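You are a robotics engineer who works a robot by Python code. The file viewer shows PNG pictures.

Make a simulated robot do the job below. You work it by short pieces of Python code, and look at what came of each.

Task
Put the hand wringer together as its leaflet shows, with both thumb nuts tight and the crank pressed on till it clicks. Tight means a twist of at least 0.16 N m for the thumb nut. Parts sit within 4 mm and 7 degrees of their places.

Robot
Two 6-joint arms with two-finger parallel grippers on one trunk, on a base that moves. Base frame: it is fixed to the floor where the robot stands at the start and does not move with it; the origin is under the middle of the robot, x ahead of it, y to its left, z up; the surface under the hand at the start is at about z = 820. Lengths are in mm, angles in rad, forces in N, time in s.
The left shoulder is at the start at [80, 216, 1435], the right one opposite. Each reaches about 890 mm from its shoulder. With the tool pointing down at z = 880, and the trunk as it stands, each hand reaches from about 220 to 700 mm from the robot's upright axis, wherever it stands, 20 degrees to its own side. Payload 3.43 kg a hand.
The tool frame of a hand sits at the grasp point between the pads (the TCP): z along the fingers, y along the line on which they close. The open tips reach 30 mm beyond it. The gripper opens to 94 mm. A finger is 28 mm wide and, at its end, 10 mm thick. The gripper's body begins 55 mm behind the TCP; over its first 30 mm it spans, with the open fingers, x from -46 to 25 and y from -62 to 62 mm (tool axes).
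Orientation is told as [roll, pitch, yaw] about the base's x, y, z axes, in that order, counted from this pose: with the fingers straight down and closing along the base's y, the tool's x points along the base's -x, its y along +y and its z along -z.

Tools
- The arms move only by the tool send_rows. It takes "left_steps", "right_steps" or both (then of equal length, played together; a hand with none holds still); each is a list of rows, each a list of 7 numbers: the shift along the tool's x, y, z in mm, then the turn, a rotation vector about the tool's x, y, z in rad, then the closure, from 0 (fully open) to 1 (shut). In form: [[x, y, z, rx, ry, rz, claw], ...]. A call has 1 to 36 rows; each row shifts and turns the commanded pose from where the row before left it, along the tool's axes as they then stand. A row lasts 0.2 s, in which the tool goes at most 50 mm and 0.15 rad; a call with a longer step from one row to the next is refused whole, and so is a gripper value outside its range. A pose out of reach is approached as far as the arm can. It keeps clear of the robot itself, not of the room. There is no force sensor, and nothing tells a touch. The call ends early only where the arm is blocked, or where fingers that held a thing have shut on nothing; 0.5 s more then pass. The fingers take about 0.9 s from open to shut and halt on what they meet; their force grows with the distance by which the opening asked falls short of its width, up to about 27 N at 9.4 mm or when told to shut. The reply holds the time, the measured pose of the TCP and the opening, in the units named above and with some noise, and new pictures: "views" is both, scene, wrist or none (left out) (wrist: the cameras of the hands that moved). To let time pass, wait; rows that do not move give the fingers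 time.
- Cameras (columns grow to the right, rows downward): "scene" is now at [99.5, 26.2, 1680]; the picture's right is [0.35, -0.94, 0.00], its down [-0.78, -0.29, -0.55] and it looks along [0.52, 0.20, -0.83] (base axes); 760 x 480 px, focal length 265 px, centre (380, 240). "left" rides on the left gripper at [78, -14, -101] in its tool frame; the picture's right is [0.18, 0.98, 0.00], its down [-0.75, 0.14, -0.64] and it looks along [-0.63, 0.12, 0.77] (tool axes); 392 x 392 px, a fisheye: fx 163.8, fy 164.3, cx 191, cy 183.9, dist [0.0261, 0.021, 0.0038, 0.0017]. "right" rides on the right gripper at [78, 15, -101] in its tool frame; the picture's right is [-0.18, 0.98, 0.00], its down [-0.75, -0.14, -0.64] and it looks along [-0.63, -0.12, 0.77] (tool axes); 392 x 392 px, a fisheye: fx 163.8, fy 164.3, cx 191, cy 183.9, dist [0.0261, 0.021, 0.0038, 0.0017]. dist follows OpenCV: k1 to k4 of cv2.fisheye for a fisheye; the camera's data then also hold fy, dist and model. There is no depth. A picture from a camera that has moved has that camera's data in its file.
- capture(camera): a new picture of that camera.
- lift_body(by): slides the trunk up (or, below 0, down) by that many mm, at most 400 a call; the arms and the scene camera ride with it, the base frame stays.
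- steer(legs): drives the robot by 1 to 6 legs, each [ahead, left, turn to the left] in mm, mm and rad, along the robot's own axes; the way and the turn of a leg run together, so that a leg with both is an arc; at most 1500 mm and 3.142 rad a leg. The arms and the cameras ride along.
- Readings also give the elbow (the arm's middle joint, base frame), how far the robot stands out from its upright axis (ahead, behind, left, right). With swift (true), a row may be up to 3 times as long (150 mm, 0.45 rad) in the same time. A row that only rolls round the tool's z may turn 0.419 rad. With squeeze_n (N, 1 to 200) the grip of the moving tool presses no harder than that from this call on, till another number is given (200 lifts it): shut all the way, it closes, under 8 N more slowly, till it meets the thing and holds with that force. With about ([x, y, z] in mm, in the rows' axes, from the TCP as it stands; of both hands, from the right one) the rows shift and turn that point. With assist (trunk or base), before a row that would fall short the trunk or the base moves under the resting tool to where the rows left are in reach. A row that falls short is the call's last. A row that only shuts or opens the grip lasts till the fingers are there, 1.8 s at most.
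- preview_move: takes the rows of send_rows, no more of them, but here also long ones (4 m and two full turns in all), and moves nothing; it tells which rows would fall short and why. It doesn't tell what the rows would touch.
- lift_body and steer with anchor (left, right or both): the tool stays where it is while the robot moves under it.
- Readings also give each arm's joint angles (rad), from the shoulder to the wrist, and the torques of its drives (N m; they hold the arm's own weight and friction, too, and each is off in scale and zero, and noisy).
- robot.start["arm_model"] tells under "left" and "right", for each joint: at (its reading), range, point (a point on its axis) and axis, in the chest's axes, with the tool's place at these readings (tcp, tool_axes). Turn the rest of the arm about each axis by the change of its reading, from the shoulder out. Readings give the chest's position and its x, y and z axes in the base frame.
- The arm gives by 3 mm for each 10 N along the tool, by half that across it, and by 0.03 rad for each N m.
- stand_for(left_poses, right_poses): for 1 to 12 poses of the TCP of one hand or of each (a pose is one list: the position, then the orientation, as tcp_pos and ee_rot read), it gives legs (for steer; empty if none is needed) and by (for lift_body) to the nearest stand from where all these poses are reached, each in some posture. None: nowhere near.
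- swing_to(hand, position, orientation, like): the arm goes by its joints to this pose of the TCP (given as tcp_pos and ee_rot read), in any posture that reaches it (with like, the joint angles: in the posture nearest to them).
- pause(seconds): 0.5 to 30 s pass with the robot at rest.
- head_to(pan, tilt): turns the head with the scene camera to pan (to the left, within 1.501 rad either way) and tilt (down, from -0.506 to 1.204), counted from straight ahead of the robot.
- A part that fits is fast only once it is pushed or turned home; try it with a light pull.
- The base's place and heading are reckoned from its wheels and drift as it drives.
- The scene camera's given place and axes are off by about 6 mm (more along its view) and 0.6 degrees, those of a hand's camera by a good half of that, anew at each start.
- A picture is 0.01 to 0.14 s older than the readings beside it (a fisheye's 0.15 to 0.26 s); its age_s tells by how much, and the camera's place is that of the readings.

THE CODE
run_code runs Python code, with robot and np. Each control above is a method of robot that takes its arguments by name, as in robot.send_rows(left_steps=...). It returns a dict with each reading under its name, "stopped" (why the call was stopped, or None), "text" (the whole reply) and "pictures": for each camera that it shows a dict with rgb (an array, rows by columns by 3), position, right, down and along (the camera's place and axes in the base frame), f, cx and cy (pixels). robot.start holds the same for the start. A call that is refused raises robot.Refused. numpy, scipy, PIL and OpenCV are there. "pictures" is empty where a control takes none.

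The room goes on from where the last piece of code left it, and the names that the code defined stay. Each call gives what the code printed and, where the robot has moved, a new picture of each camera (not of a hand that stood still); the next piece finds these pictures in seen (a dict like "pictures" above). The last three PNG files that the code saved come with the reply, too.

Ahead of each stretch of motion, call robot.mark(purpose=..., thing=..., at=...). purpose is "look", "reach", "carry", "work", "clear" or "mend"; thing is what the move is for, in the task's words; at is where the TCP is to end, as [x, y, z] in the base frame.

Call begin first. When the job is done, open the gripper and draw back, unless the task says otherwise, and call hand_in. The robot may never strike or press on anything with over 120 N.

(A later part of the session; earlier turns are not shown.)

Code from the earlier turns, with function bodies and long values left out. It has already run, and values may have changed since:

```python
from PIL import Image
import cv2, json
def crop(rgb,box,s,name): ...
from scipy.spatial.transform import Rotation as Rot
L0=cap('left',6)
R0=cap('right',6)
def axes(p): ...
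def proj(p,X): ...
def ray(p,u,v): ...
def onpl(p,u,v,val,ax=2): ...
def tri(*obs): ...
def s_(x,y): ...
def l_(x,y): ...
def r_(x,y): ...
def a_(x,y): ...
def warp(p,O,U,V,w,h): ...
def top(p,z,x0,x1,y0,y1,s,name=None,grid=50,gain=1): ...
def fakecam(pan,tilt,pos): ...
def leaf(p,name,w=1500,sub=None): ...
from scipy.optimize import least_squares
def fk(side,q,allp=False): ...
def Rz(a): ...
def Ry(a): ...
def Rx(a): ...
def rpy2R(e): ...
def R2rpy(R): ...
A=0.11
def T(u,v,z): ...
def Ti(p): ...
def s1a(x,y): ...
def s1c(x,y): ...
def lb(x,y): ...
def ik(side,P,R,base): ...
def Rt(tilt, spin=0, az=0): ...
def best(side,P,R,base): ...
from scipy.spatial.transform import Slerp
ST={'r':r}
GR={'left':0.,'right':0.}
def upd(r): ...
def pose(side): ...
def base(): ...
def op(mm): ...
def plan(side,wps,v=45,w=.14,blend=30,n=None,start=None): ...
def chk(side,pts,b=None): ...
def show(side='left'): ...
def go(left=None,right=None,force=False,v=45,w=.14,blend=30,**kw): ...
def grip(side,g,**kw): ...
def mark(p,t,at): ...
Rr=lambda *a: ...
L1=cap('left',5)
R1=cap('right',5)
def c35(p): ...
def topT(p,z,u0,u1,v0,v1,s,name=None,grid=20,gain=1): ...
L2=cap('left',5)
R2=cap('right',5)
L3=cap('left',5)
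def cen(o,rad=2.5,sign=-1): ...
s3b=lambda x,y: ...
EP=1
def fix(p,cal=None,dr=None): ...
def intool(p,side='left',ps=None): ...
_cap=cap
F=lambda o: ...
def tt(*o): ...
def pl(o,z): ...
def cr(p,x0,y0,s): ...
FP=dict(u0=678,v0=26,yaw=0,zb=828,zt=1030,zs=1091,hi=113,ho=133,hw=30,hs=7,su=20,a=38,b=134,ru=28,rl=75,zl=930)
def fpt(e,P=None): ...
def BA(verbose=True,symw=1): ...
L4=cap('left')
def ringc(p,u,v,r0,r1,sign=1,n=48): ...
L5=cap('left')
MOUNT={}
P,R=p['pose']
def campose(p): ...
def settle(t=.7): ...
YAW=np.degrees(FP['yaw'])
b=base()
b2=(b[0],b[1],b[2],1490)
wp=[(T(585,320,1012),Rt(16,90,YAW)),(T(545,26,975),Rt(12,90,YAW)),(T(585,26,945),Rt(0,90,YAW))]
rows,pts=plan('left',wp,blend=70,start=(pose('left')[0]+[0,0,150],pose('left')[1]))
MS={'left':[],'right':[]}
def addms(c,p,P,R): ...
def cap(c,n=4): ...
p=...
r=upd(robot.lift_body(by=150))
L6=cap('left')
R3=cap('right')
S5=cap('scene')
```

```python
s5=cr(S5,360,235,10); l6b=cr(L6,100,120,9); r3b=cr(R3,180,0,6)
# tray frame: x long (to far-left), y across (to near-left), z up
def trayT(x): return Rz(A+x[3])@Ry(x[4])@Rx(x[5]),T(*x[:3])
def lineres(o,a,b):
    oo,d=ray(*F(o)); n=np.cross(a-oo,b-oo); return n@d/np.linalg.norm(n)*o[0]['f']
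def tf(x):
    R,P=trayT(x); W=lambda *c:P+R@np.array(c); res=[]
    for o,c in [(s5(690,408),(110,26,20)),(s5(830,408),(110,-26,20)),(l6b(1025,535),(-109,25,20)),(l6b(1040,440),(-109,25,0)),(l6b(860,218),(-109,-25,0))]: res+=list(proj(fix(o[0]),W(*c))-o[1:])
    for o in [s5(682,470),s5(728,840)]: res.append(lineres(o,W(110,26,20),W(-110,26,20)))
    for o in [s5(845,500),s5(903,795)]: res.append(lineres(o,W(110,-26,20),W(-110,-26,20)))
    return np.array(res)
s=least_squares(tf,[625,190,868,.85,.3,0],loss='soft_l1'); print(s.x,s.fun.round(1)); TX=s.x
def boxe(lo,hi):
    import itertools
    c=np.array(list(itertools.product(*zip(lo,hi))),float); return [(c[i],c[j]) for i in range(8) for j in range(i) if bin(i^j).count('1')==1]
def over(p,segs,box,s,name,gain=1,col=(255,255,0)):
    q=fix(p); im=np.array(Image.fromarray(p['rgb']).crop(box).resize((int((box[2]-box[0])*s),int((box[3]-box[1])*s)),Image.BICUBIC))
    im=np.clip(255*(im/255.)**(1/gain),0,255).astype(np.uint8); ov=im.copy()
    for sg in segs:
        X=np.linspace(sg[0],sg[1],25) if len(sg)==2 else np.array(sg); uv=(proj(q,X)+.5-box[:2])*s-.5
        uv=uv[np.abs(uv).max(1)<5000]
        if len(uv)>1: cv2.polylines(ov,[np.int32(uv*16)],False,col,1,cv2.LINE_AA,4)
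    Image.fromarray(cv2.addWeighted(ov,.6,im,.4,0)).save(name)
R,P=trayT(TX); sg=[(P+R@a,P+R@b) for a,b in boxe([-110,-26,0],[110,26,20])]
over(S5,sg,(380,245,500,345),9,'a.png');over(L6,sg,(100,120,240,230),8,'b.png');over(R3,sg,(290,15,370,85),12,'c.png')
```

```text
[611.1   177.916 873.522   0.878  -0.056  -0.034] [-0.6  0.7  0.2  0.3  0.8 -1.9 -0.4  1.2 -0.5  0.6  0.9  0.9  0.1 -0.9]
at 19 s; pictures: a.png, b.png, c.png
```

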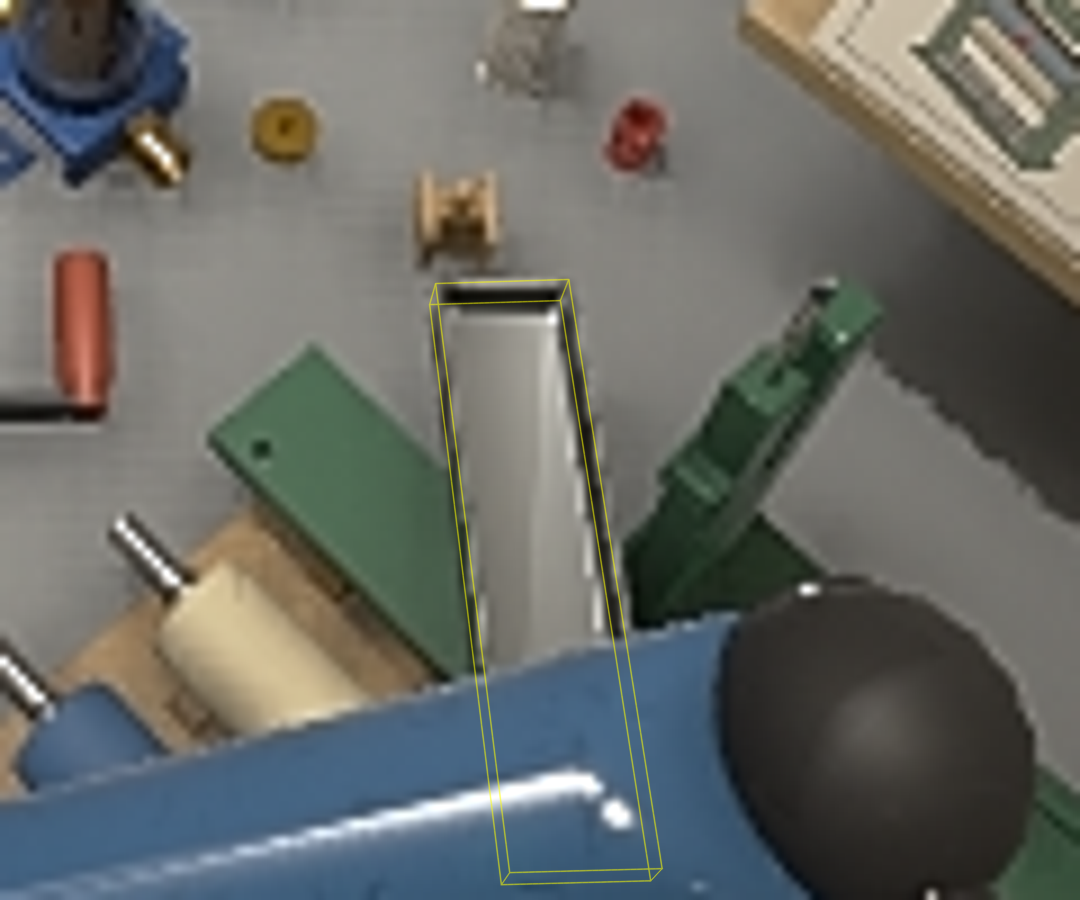

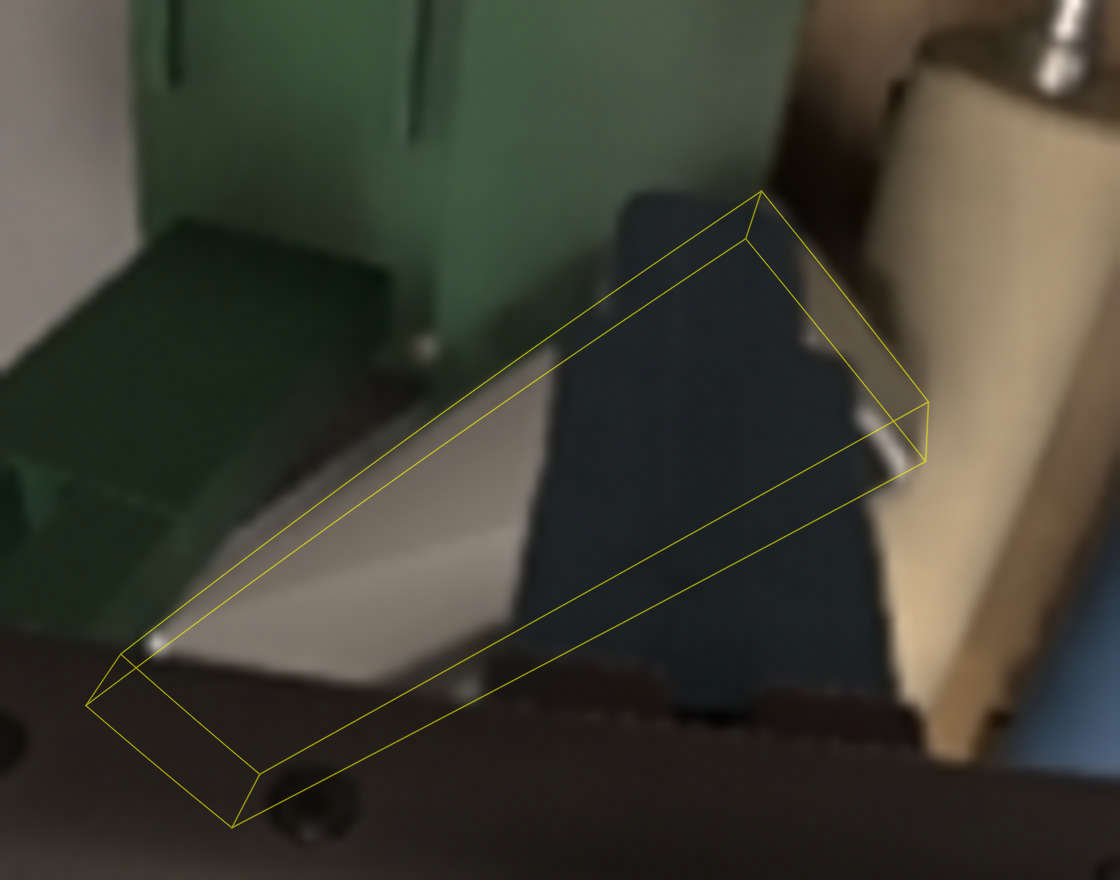

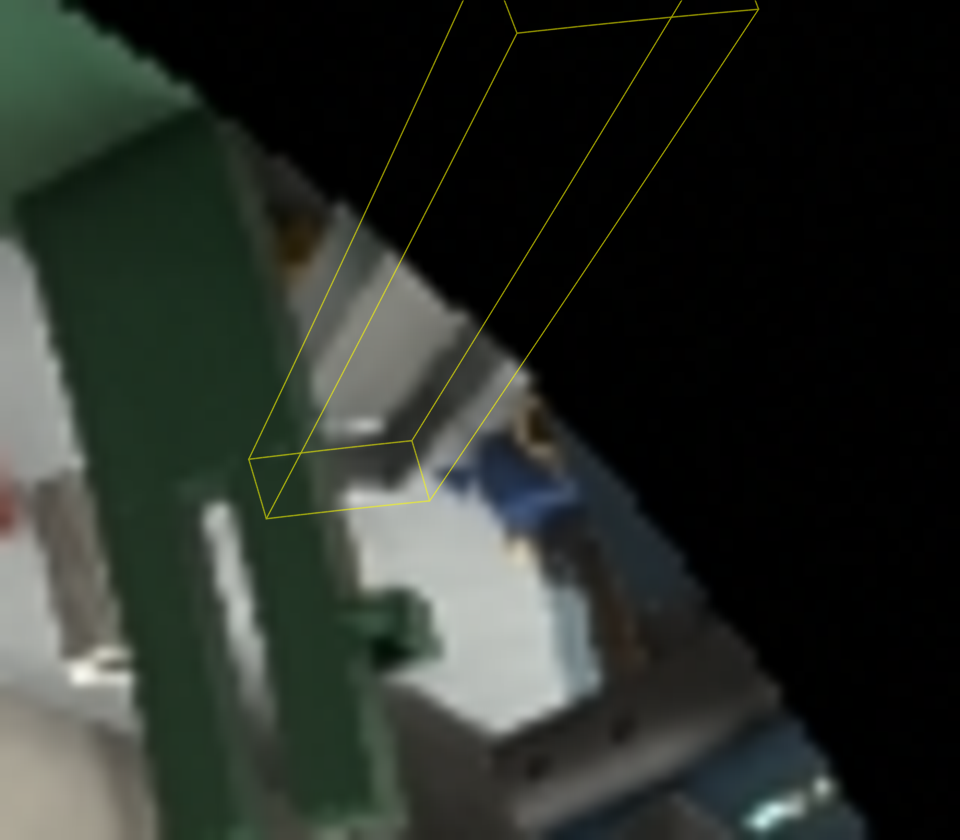

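```python
r3c=cr(R3,290,15,12)
def tf(x):
    R,P=trayT([x[0],x[1],869,x[2],0,0]); W=lambda *c:P+R@(np.array(c)*x[3:6]); res=[]
    for o,c in [(s5(690,408),(1,1,1)),(s5(830,408),(1,-1,1)),(l6b(1025,535),(-.99,.96,1)),(l6b(1040,440),(-.99,.96,0)),(l6b(860,218),(-.99,-.96,0)),(r3c(403,484),(1,1,1))]: res+=list(proj(fix(o[0]),W(*c))-o[1:])
    for o in [s5(682,470),s5(728,840)]: res.append(lineres(o,W(1,1,1),W(-1,1,1)))
    for o in [s5(845,500),s5(903,795)]: res.append(lineres(o,W(1,-1,1),W(-1,-1,1)))
    return np.array(res)
s=least_squares(tf,[615,180,.85,110,26,20],loss='soft_l1'); print(s.x,s.fun.round(1)); TX=s.x
def boxpts(lo,hi,st=6):
    ax=[np.linspace(l,h,max(2,int(np.ceil((h-l)/st))+1)) for l,h in zip(lo,hi)]; g=np.stack(np.meshgrid(*ax),-1).reshape(-1,3)
    return g[(np.isclose(g,lo)|np.isclose(g,hi)).any(1)]
def cylpts(a,b,r,st=8):
    a=np.array(a,float);b=np.array(b,float);d=b-a;L=np.linalg.norm(d);d/=L;e=np.cross(d,[1,.3,.2]);e/=np.linalg.norm(e);f=np.cross(d,e)
    an=np.linspace(0,2*np.pi,max(8,int(2*np.pi*r/st)),endpoint=False)
    return np.array([a+d*t+r*(np.cos(x)*e+np.sin(x)*f) for t in np.linspace(0,L,max(2,int(L/st)+1)) for x in an])
_HB={s:{'body':np.vstack([boxpts([-46,-62,-85],[25,62,-55]),boxpts([-46,-62,-115],[30,62,-85])]),'wrist':cylpts([0,0,-115],[0,0,-245],48,10),'cam':np.vstack([boxpts([66,y-17,-130],[104,y+17,-88]),boxpts([30,y-10,-140],[80,y+10,-115])])} for s,y in (('left',-15),('right',15))}
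def handpts(side,g):
    o=(1-g)*47; fg=np.vstack([boxpts([-14,o,10],[14,o+10.5,30],5),boxpts([-14,o,-55],[14,o+16,10],5)])
    return dict(_HB[side],fingers=np.vstack([fg,fg*[1,-1,1]]))
def frameobs():
    f=FP; o={}
    for n,sg in (('L',1),('R',-1)):
        c=Ti(fpt(f'0,{sg}*hm,0')); t=(f['ho']-f['hi'])/2
        o['post'+n]=([c[0]-f['hw'],c[1]-t,820],[c[0]+f['hw'],c[1]+t,f['zl']])
        o['prongN'+n]=([c[0]-f['hw'],c[1]-t,820],[c[0]-f['hs'],c[1]+t,f['zt']]); o['prongF'+n]=([c[0]+f['hs'],c[1]-t,820],[c[0]+f['hw'],c[1]+t,f['zt']])
        o['pocket'+n]=([c[0]-f['hw']-19,c[1]-t-4,962],[c[0]-f['hw'],c[1]+t+4,990])
        o['stud'+n]=([c[0]-sg*f['su']-3,c[1]-3,f['zt']],[c[0]-sg*f['su']+3,c[1]+3,f['zs']])
    return o
OBS=dict(frameobs(),table=([410,-310,700],[960,1500,819]),fbase=([631,-117,810],[721,168,829]),wall=([952,-2000,0],[1100,2000,3000]),shelf=([750,-230,1016],[960,248,1037]),
 beam=([558,9,819],[620,299,869]),cream=([487,40,819],[540,260,882]),blue=([412,40,819],[465,260,882]),filter=([615,440,819],[680,503,948]),filtb=([610,408,819],[685,535,860]),
 cart=([792,336,819],[826,369,890]),block1=([697,287,819],[743,333,857]),block2=([745,455,819],[792,500,857]),spr1=([804,278,819],[824,298,848]),nut1=([650,231,819],[681,262,835]),nut2=([686,377,819],[717,408,835]),
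 crank=([460,345,819],[600,415,845]),side=([380,-1500,700],[960,-318,860]),tub=([700,-700,819],[930,-325,960]),scrap=([490,-290,819],[600,-140,850]),shelf2=([750,600,1016],[960,1500,1320]))
def sdf(X,lo,hi):
    q=np.maximum(np.array(lo)-X,X-np.array(hi)); return np.linalg.norm(np.maximum(q,0),axis=-1)+np.minimum(q.max(-1),0)
HELD={'left':None,'right':None}
def clear(side,pts,thr=15,b=None,start=None,held='cur'):
    out={}; prev=(*(start or pose(side)),GR[side]); b=b or base(); held=HELD[side] if isinstance(held,str) else held
    for i,cur in enumerate(pts):
        sl=Slerp([0,1],Rot.from_matrix([prev[1],cur[1]]))
        for t in (.25,.5,.75,1):
            P=prev[0]*(1-t)+cur[0]*t; R=sl(t).as_matrix(); hp=handpts(side,cur[2] if held is None else op(ST['r'][side+'_opening']))
            if held is not None: hp['load']=held
            Ws={k:(X@R.T+P) for k,X in hp.items()}
            q=ik(side,P,R,b)[0][0]
            if q is not None and t==1:
                pp=np.array(fk(side,q,True)[2])@Rz(b[2]).T+[b[0],b[1],b[3]]; Ws['arm']=cylpts(pp[3],pp[5],52,20)
            for k,X in Ws.items():
                X=X@Rz(A)
                for n,(lo,hi) in OBS.items():
                    d=sdf(X,lo,hi).min()
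                    if d<out.get((k,n),(thr,))[0]: out[(k,n)]=(round(float(d),1),i)
                Xl=(X-[762,0,1037])@Ry(np.radians(30.5)); d=sdf(Xl,[0,-198,0],[50,224,300]).min()
                if d<out.get((k,'leaflet'),(thr,))[0]: out[(k,'leaflet')]=(round(float(d),1),i)
        prev=cur
    return out
def test(side,wps,thr=15,b=None,start=None,held='cur',**kw):
    rows,pts=plan(side,wps,start=start,**kw); print('reach',chk(side,pts,b),'clear',clear(side,pts,thr,b,start,held)); return pts
Rtr,Ptr=trayT([TX[0],TX[1],869,TX[2],0,0]); az=np.degrees(TX[2])-90
Rg=Rt(4,90,az); tip=Ptr+Rtr@[40,TX[4]-1,6]; Pg=tip-30*Rg[:,2]; print(Ti(Pg))
wp=[(T(540,150,985),Rt(8,90,az*.6),op(24)),(T(585,225,975),Rg),(Pg+[0,0,45],Rg)]
test('left',wp+[(Pg,)],thr=25);
```

```text
[612.872 178.408   0.875 112.987  25.946  23.199] [-0.5  0.1  0.1 -0.1  0.1 -0.5 -0.   1.2  0.  -0.1  0.8  0.4  1.1  1.5  0.2 -0.5]
[617.768 226.44  904.927]
reach (0.216, 5, 9) clear {('body', 'prongNL'): (9.8, 7), ('body', 'pocketL'): (6.3, 8), ('body', 'studL'): (19.1, 7), ('fingers', 'beam'): (4.4, 8)}
at 19 s; pictures: none, as the robot has not moved
```

```python
tip=Ptr+Rtr@[46,TX[4]-1,6]; Pg=tip-30*Rg[:,2]
wp=[(T(540,150,985),Rt(8,90,az*.6),op(24)),(T(585,228,975),Rg),(Pg+[0,0,42],Rg)]
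test('left',wp+[(Pg,)],thr=20)
mark('mend','drip tray',Pg)
go(left=wp); settle(); L7=cap('left'); S6=cap('scene')
sg=[(Ptr+Rtr@a,Ptr+Rtr@b) for a,b in boxe([-113,-26,0],[113,26,23])]
over(L7,sg,(40,0,340,240),4.5,'a.png',1.2)
```

```text
reach (0.216, 5, 9) clear {('body', 'prongNL'): (13.5, 8), ('body', 'pocketL'): (10.3, 8), ('fingers', 'beam'): (4.4, 8)}
err [-0.  -1.2 -0.4] [-0.006 -0.001  0.   ] rows 8
left T [621.6 229.9 946.5] z [ 0.055 -0.051 -0.997] y [-0.766  0.639 -0.075] open 24.0 q [0.065, 0.049, 0.0, 1.705, 0.052, -1.703, 0.817] tq [0.25, 9.24, -0.73, 8.23, 0.12, 0.04, 0.14] chest [156.5, 18.7, 1490.0] t 21.3 stopped None
at 22 s; pictures: scene, left, a.png
```

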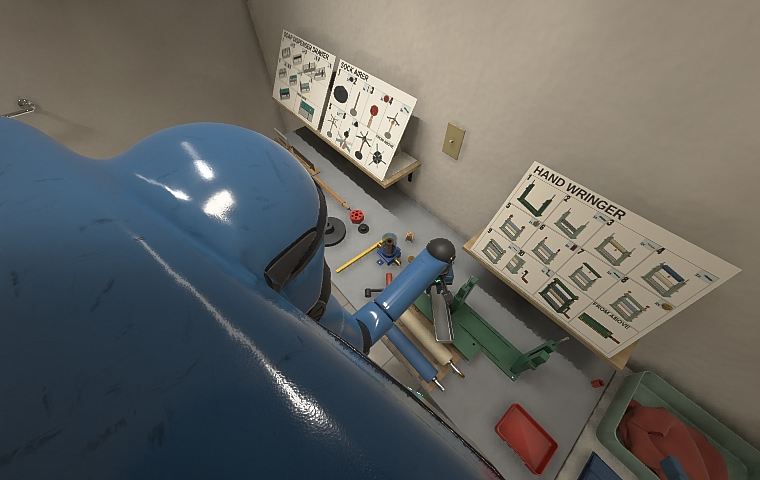

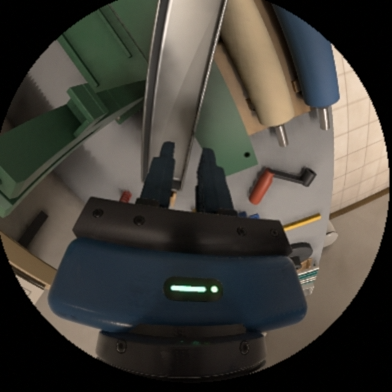

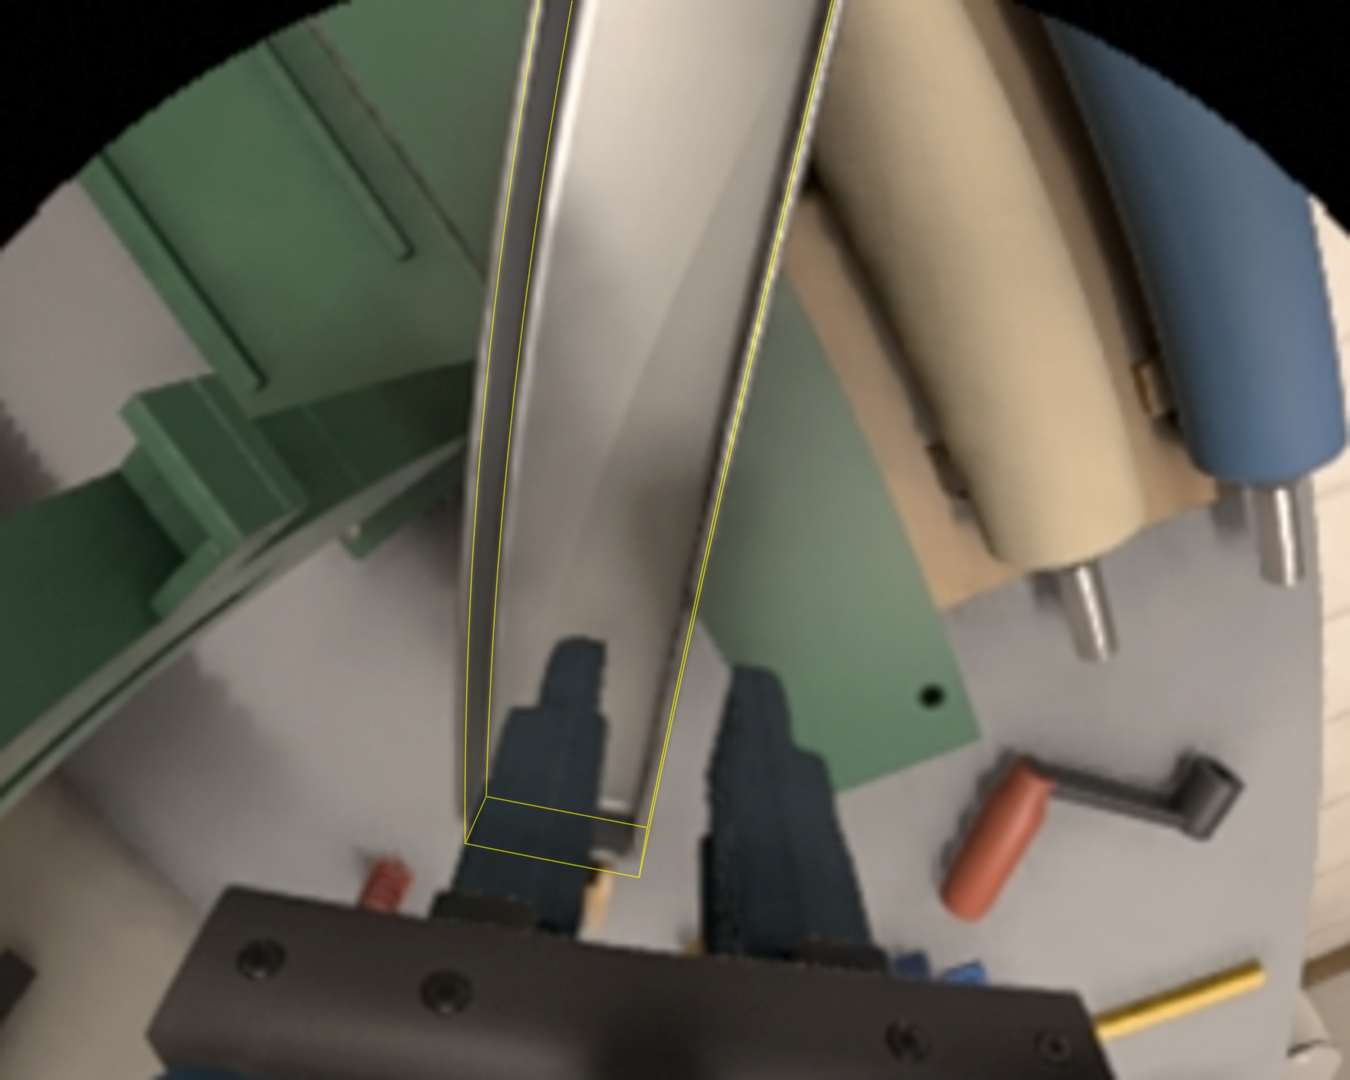

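```python
go(left=[(Pg,Rg)],v=25); grip('left',1); L8=cap('left'); S7=cap('scene')
over(S6,sg,(410,270,490,360),11,'a.png',1.2)
over(L8,sg,(40,0,340,240),4.5,'b.png',1.2)
def framesegs():
    s=[]
    for g in (1,-1):
        for a,b in [('-hw','-hs'),('hs','hw')]:
            import itertools
            c=[fpt(f'{x},{g}*{y},{z}') for x,y,z in itertools.product((a,b),('hi','ho'),('zl','zt'))]; s+=[(c[i],c[j]) for i in range(8) for j in range(i) if bin(i^j).count('1')==1]
        c=[fpt(f'{x},{g}*{y},{z}') for x,y,z in itertools.product(('-hw','hw'),('hi','ho'),('zb','zl'))]; s+=[(c[i],c[j]) for i in range(8) for j in range(i) if bin(i^j).count('1')==1]
        s.append((fpt(f'{-g}*su,{g}*hm,zt'),fpt(f'{-g}*su,{g}*hm,zs'))); s.append((fpt(f'{g}*ru,rl,zb'),fpt(f'{g}*ru,-rl,zb')))
    return s
over(L6,framesegs(),(30,0,260,250),5,'c.png',1.3)
```

```text
err [0.1 1.2 0.8] [0.002 0.004 0.   ] rows 3
left T [621.8 232.2 905.7] z [ 0.049 -0.042 -0.998] y [-0.766  0.64  -0.065] open 24.0 q [0.065, 0.051, 0.0, 1.574, 0.045, -1.58, 0.812] tq [0.38, 9.59, -0.77, 8.54, 0.13, 0.0, 0.17] chest [156.7, 19.0, 1490.0] t 23.0 stopped None
left T [621.3 232.5 906. ] z [ 0.046 -0.041 -0.998] y [-0.766  0.64  -0.062] open 2.2 q [0.065, 0.049, 0.0, 1.576, 0.045, -1.58, 0.81] tq [0.06, 10.08, -0.77, 7.81, 0.2, -0.03, 0.13] chest [156.6, 18.9, 1490.0] t 23.8 stopped None
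at 24 s; pictures: scene, left, a.png, b.png, c.png
```

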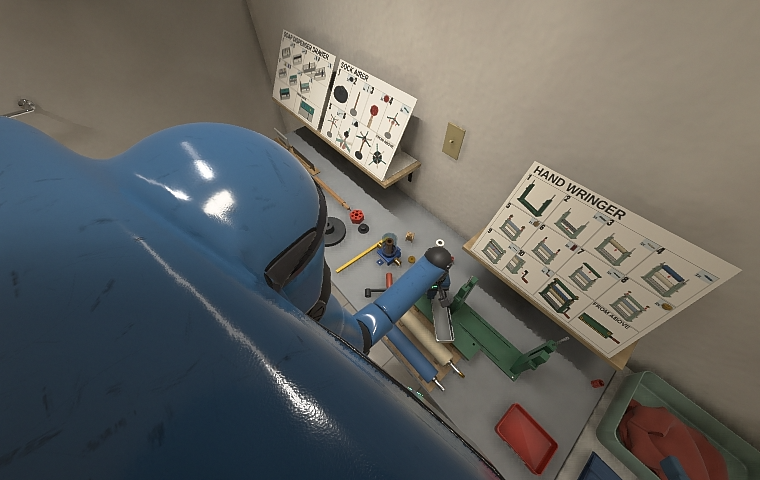

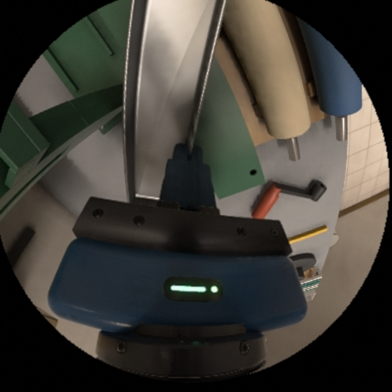

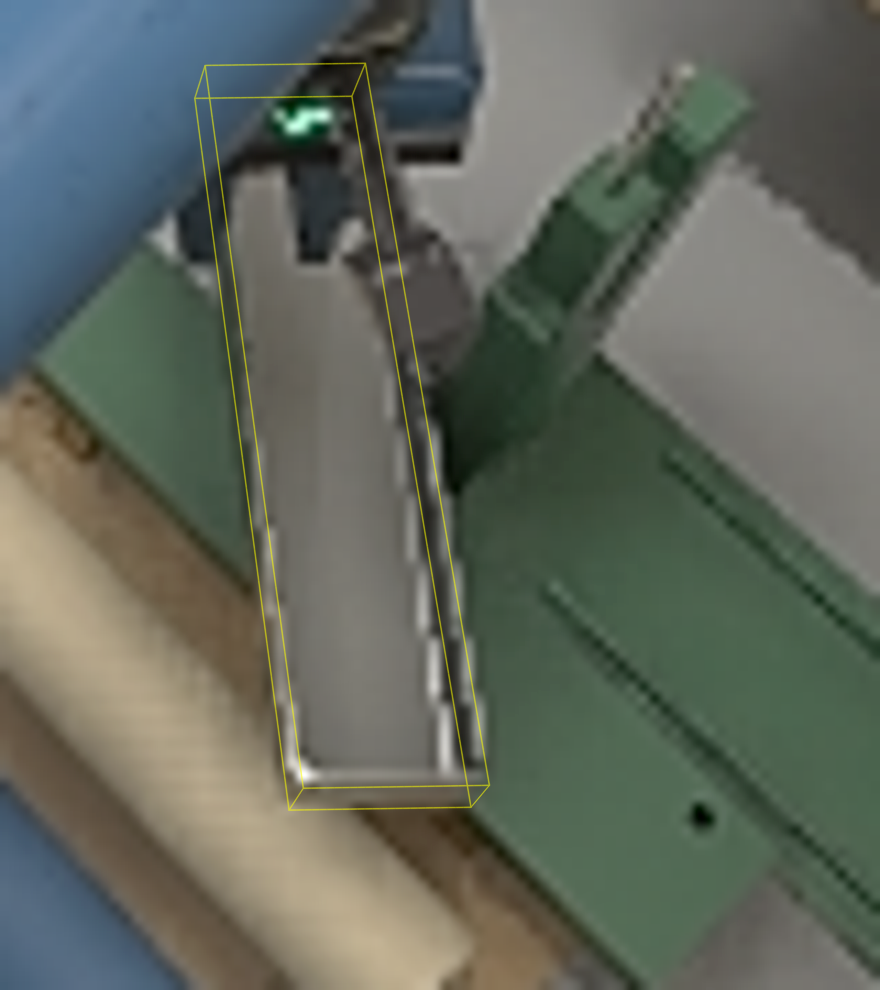

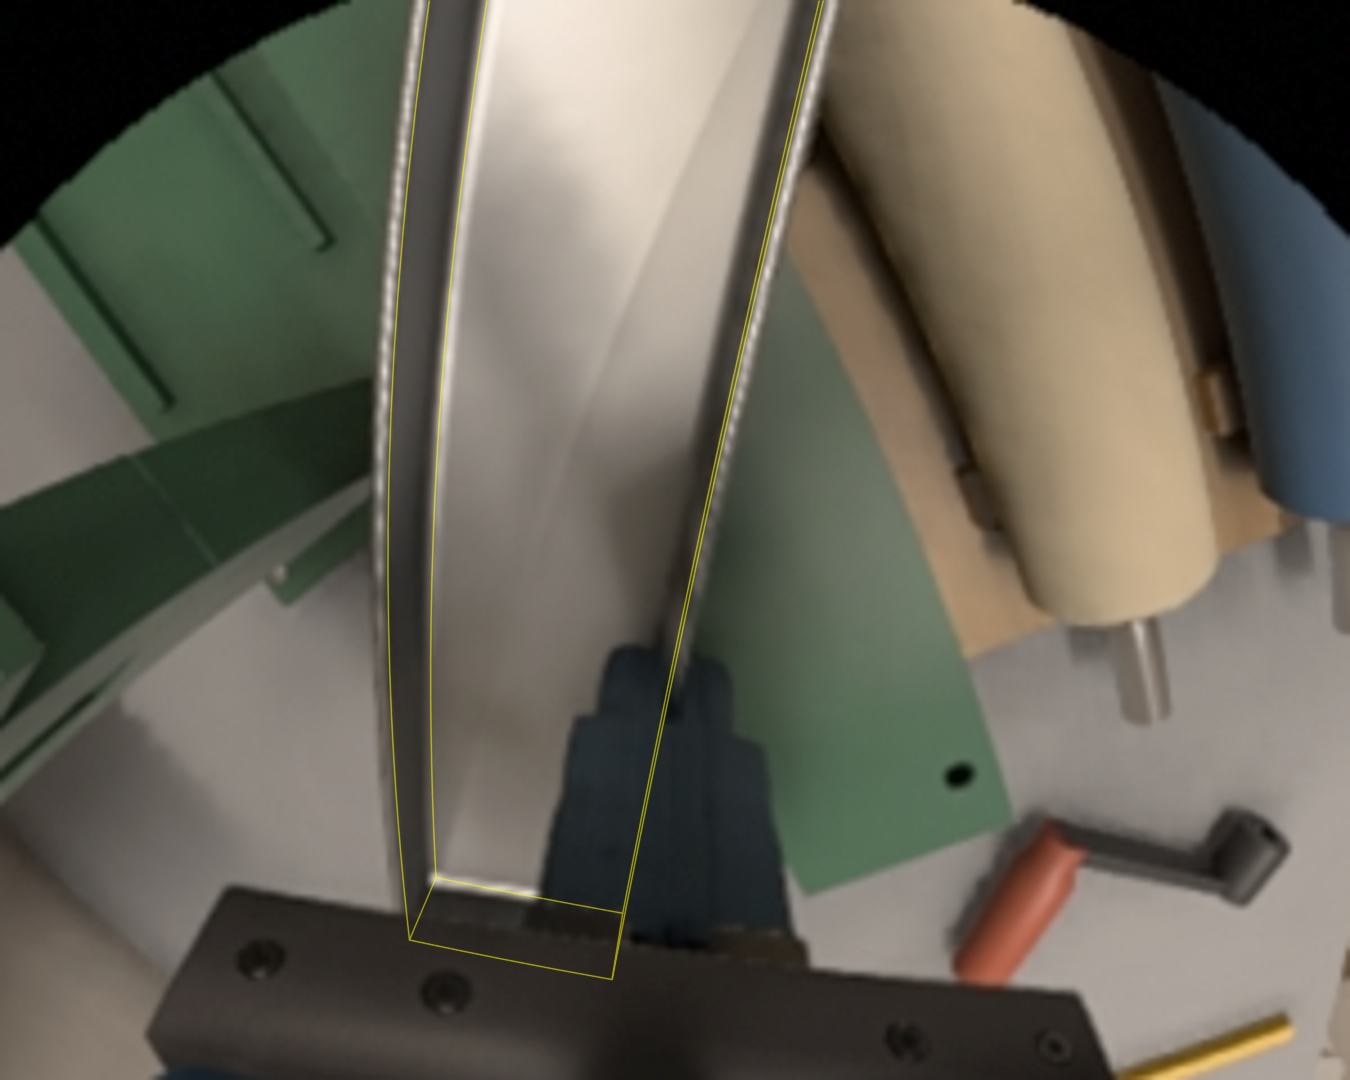

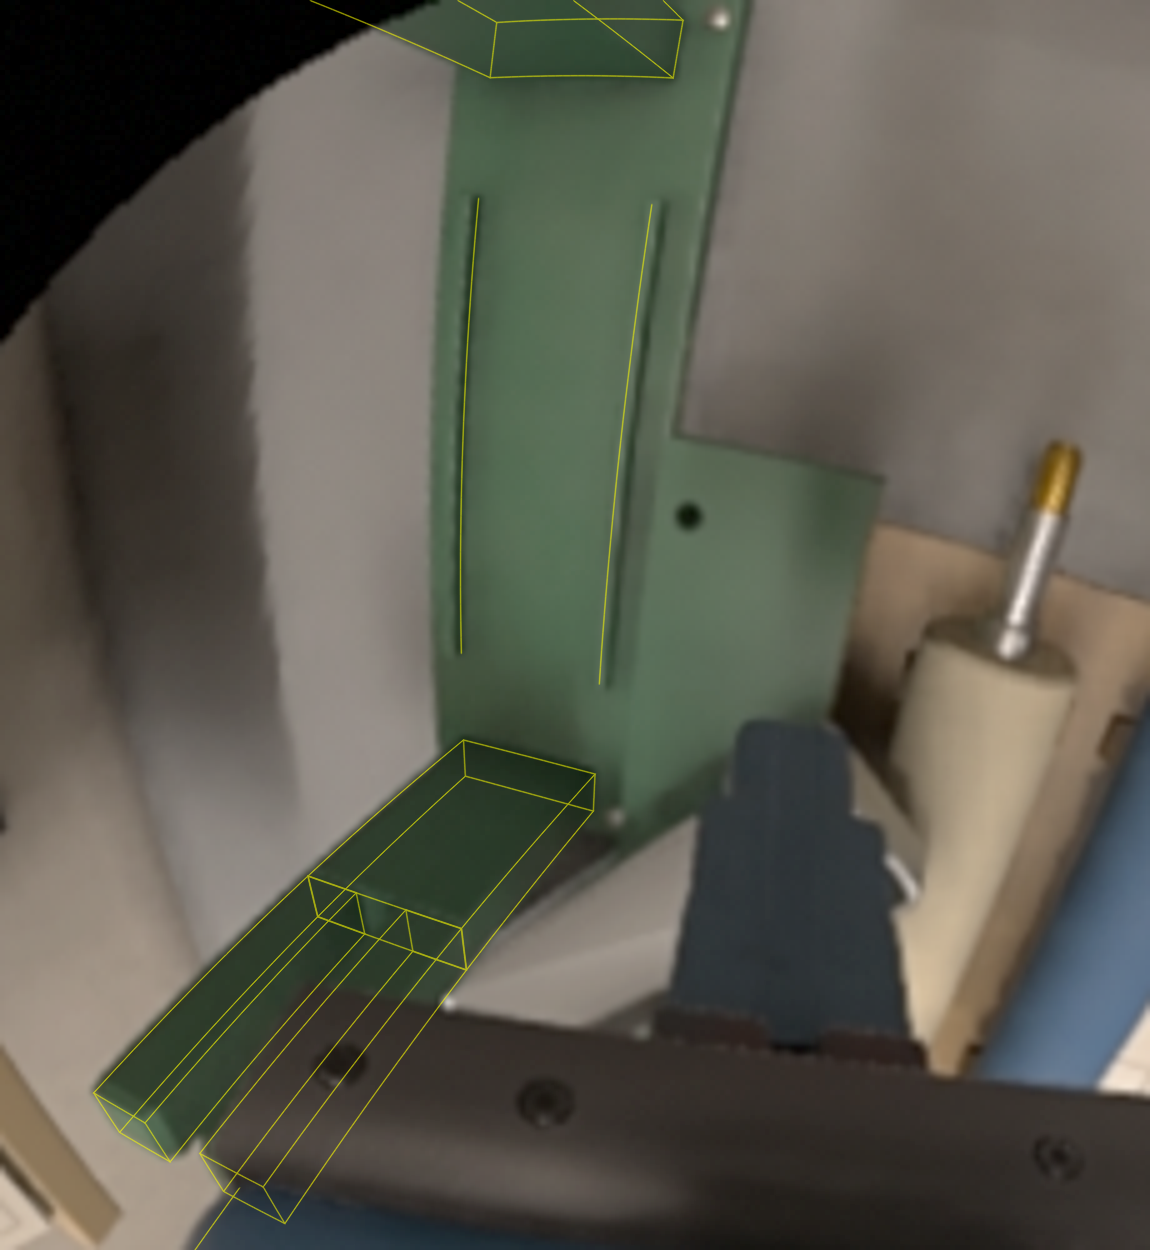

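```python
P,R=pose('left'); print(R.T@(Ptr-P))
HELD['left']=boxpts([46-112,-53,13],[46+112,1.5,37])
Rp=Rt(0,90,YAW); Cf=fpt('0,0,zb'); Pp=Cf-Rp@[46,-25.5,37]; print(Ti(Pp))
fu=T(np.cos(FP['yaw']),np.sin(FP['yaw']),0); fv=np.cross([0,0,1],fu); ez=np.array([0,0,1.])
wp=[(T(612,238,945),Rg),(T(535,190,950),Rt(0,90,-10)),(Pp-125*fu+80*ez,Rp),(Pp-92*fu+70*ez,Rp)]
test('left',wp,thr=25,blend=40,v=35);
test('left',[(Pp+55*ez,),(Pp,)],start=wp[-1],thr=20);
```

```text
[ 46.806 -25.916  38.774]
[650.271  71.178 865.928]
reach (0.233, 5, 11) clear {('body', 'prongNL'): (15.2, 0), ('body', 'pocketL'): (14.2, 0), ('body', 'studL'): (23.9, 0), ('fingers', 'beam'): (10.3, 0), ('load', 'postL'): (11.9, 0), ('load', 'prongNL'): (11.9, 0), ('load', 'beam'): (3.9, 0), ('load', 'cream'): (-8.8, 0), ('fingers', 'cream'): (24.8, 10)}
reach (0.294, 0, 5) clear {('load', 'postL'): (4.1, 3), ('load', 'prongNL'): (4.5, 4), ('load', 'postR'): (4.1, 1), ('load', 'prongNR'): (4.1, 1), ('load', 'prongFL'): (4.1, 3), ('load', 'prongFR'): (4.5, 4), ('load', 'beam'): (16.4, 2), ('fingers', 'beam'): (13.0, 4), ('load', 'fbase'): (-0.1, 4), ('wrist', 'pocketL'): (18.9, 4), ('fingers', 'fbase'): (6.9, 4), ('load', 'table'): (9.9, 4), ('fingers', 'table'): (16.9, 4)}
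at 24 s; pictures: none, as the robot has not moved
```

```python
mark('carry','drip tray',Pp)
go(left=wp,blend=40,v=35); settle(); L9=cap('left'); S8=cap('scene'); R4=cap('right')
def heldsegs(segs,ps=None,side='left'):
    P,R=ps or pose(side); return [np.array(s)@R.T+P for s in segs]
TB=boxe([46.8-112,-52,14],[46.8+112,1.2,37])
sg=heldsegs(TB,L9['pose'])+framesegs()
over(L9,sg,(20,0,320,240),4.5,'a.png',1.2); over(S8,sg,(400,270,570,400),8,'b.png',1.2)
```

```text
err [ 0.6  0.9 -0.8] [ 0.003 -0.003 -0.002] rows 11
left T [558.9  71.2 935.1] z [ 0.003  0.003 -1.   ] y [-1.    -0.007 -0.003] open 2.2 q [-0.429, -0.014, 0.0, 1.742, -0.002, -1.726, 2.005] tq [0.21, 9.55, -0.91, 8.43, 0.07, 0.09, 0.14] chest [156.1, 18.9, 1490.0] t 26.6 stopped None
at 27 s; pictures: scene, left, a.png, b.png
```

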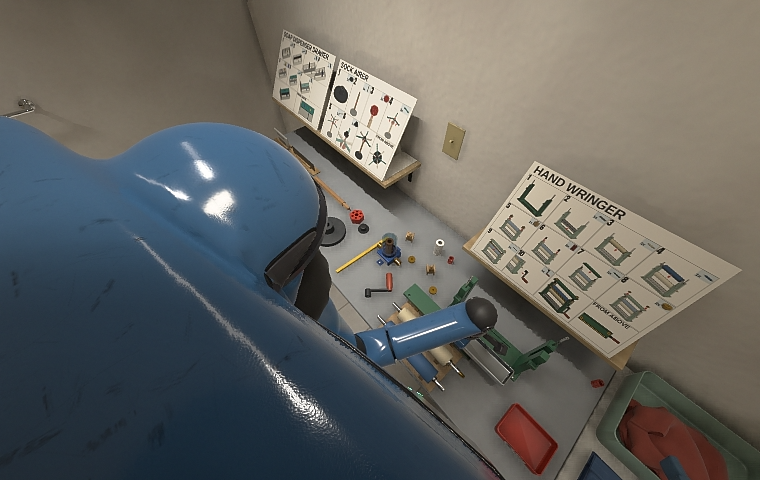

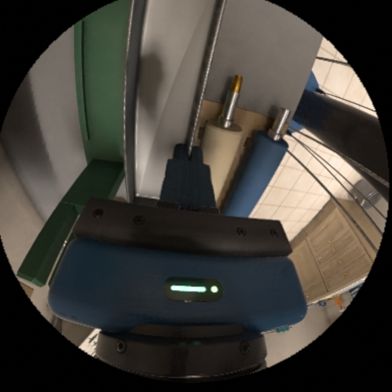

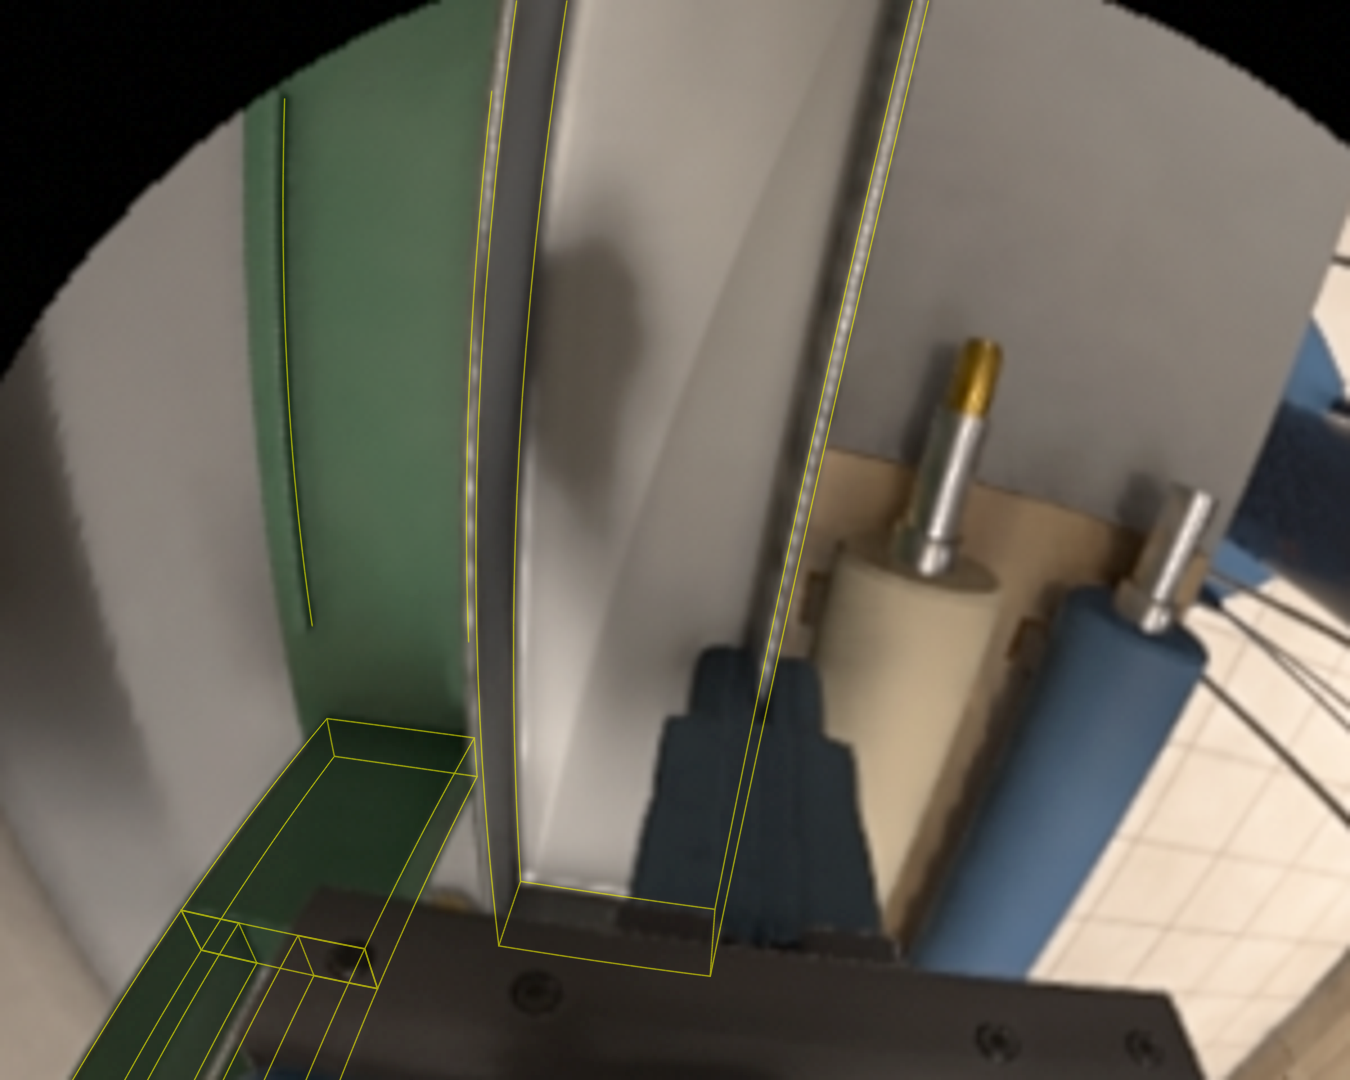

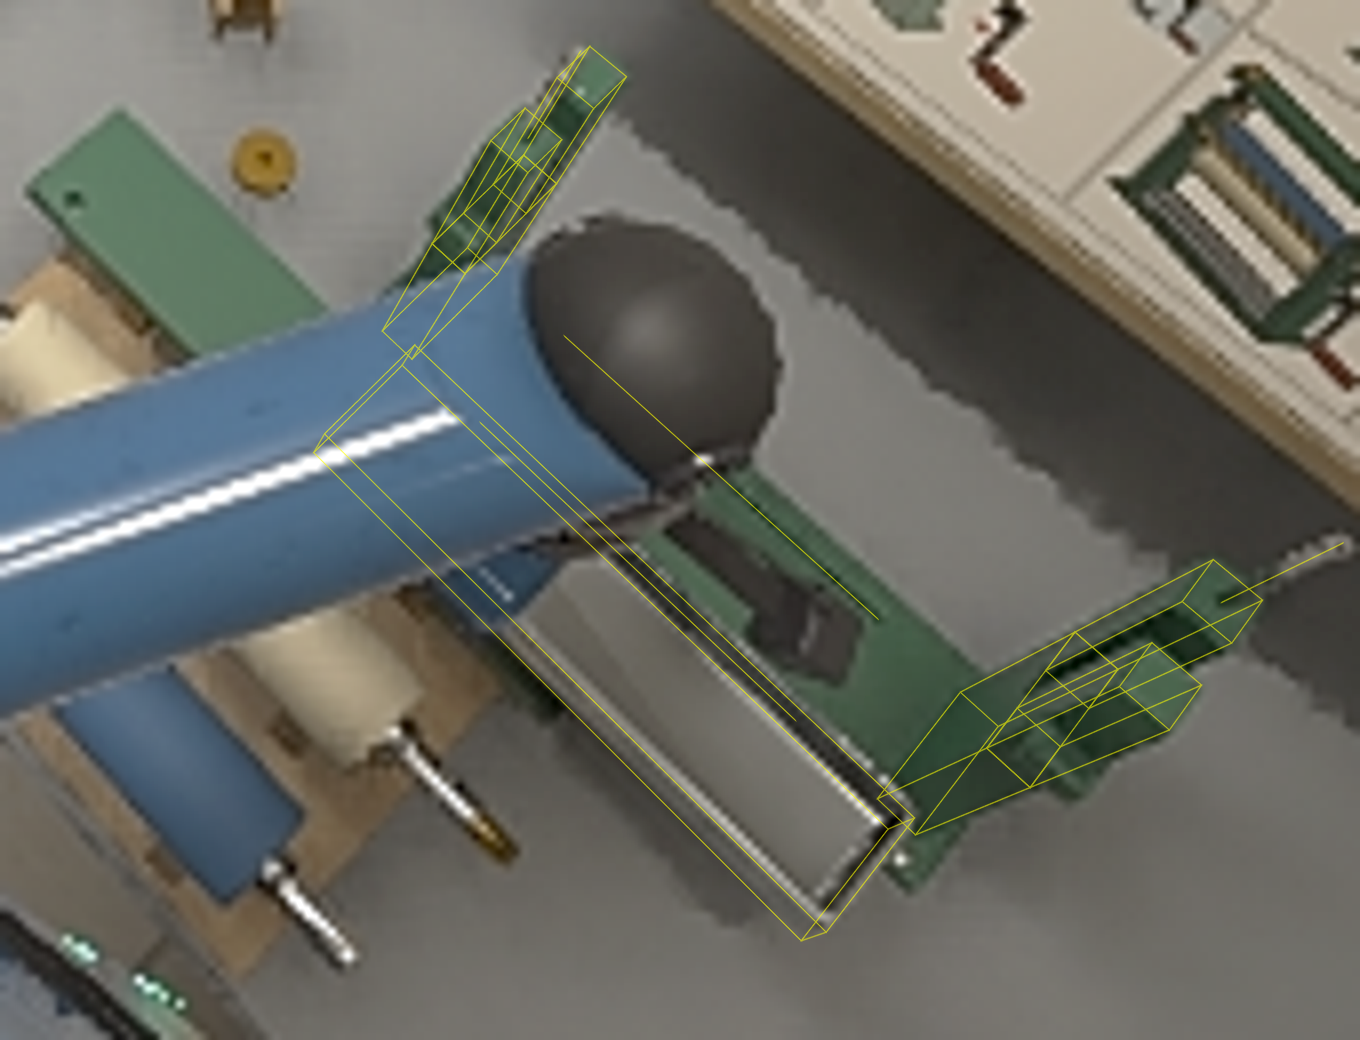

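```python
Pp=Cf-Rp@[45.8,-26.2,37]
go(left=[(Pp-50*fu+58*ez,Rp),(Pp+52*ez,),(Pp+10*ez,),(Pp+0.3*ez,)],v=20,blend=20); settle(.5)
L10=cap('left'); S9=cap('scene')
sg=heldsegs(TB,L10['pose'])+framesegs()
over(L10,sg,(20,0,320,240),4.5,'a.png',1.2); over(S9,[],(420,270,570,400),8,'b.png',1.2)
```

```text
err [ 0.6 -0.6  2.7] [ 0.006 -0.022  0.001] rows 9
left T [650.2  70.4 868.9] z [ 0.022  0.006 -1.   ] y [-1.    -0.01  -0.022] open 2.2 q [-0.347, 0.244, 0.0, 1.215, -0.012, -1.44, 1.93] tq [0.43, 10.78, -1.18, 5.56, 1.0, -0.29, 0.08] chest [156.0, 18.7, 1489.7] t 29.6 stopped None
at 30 s; pictures: scene, left, a.png, b.png
```

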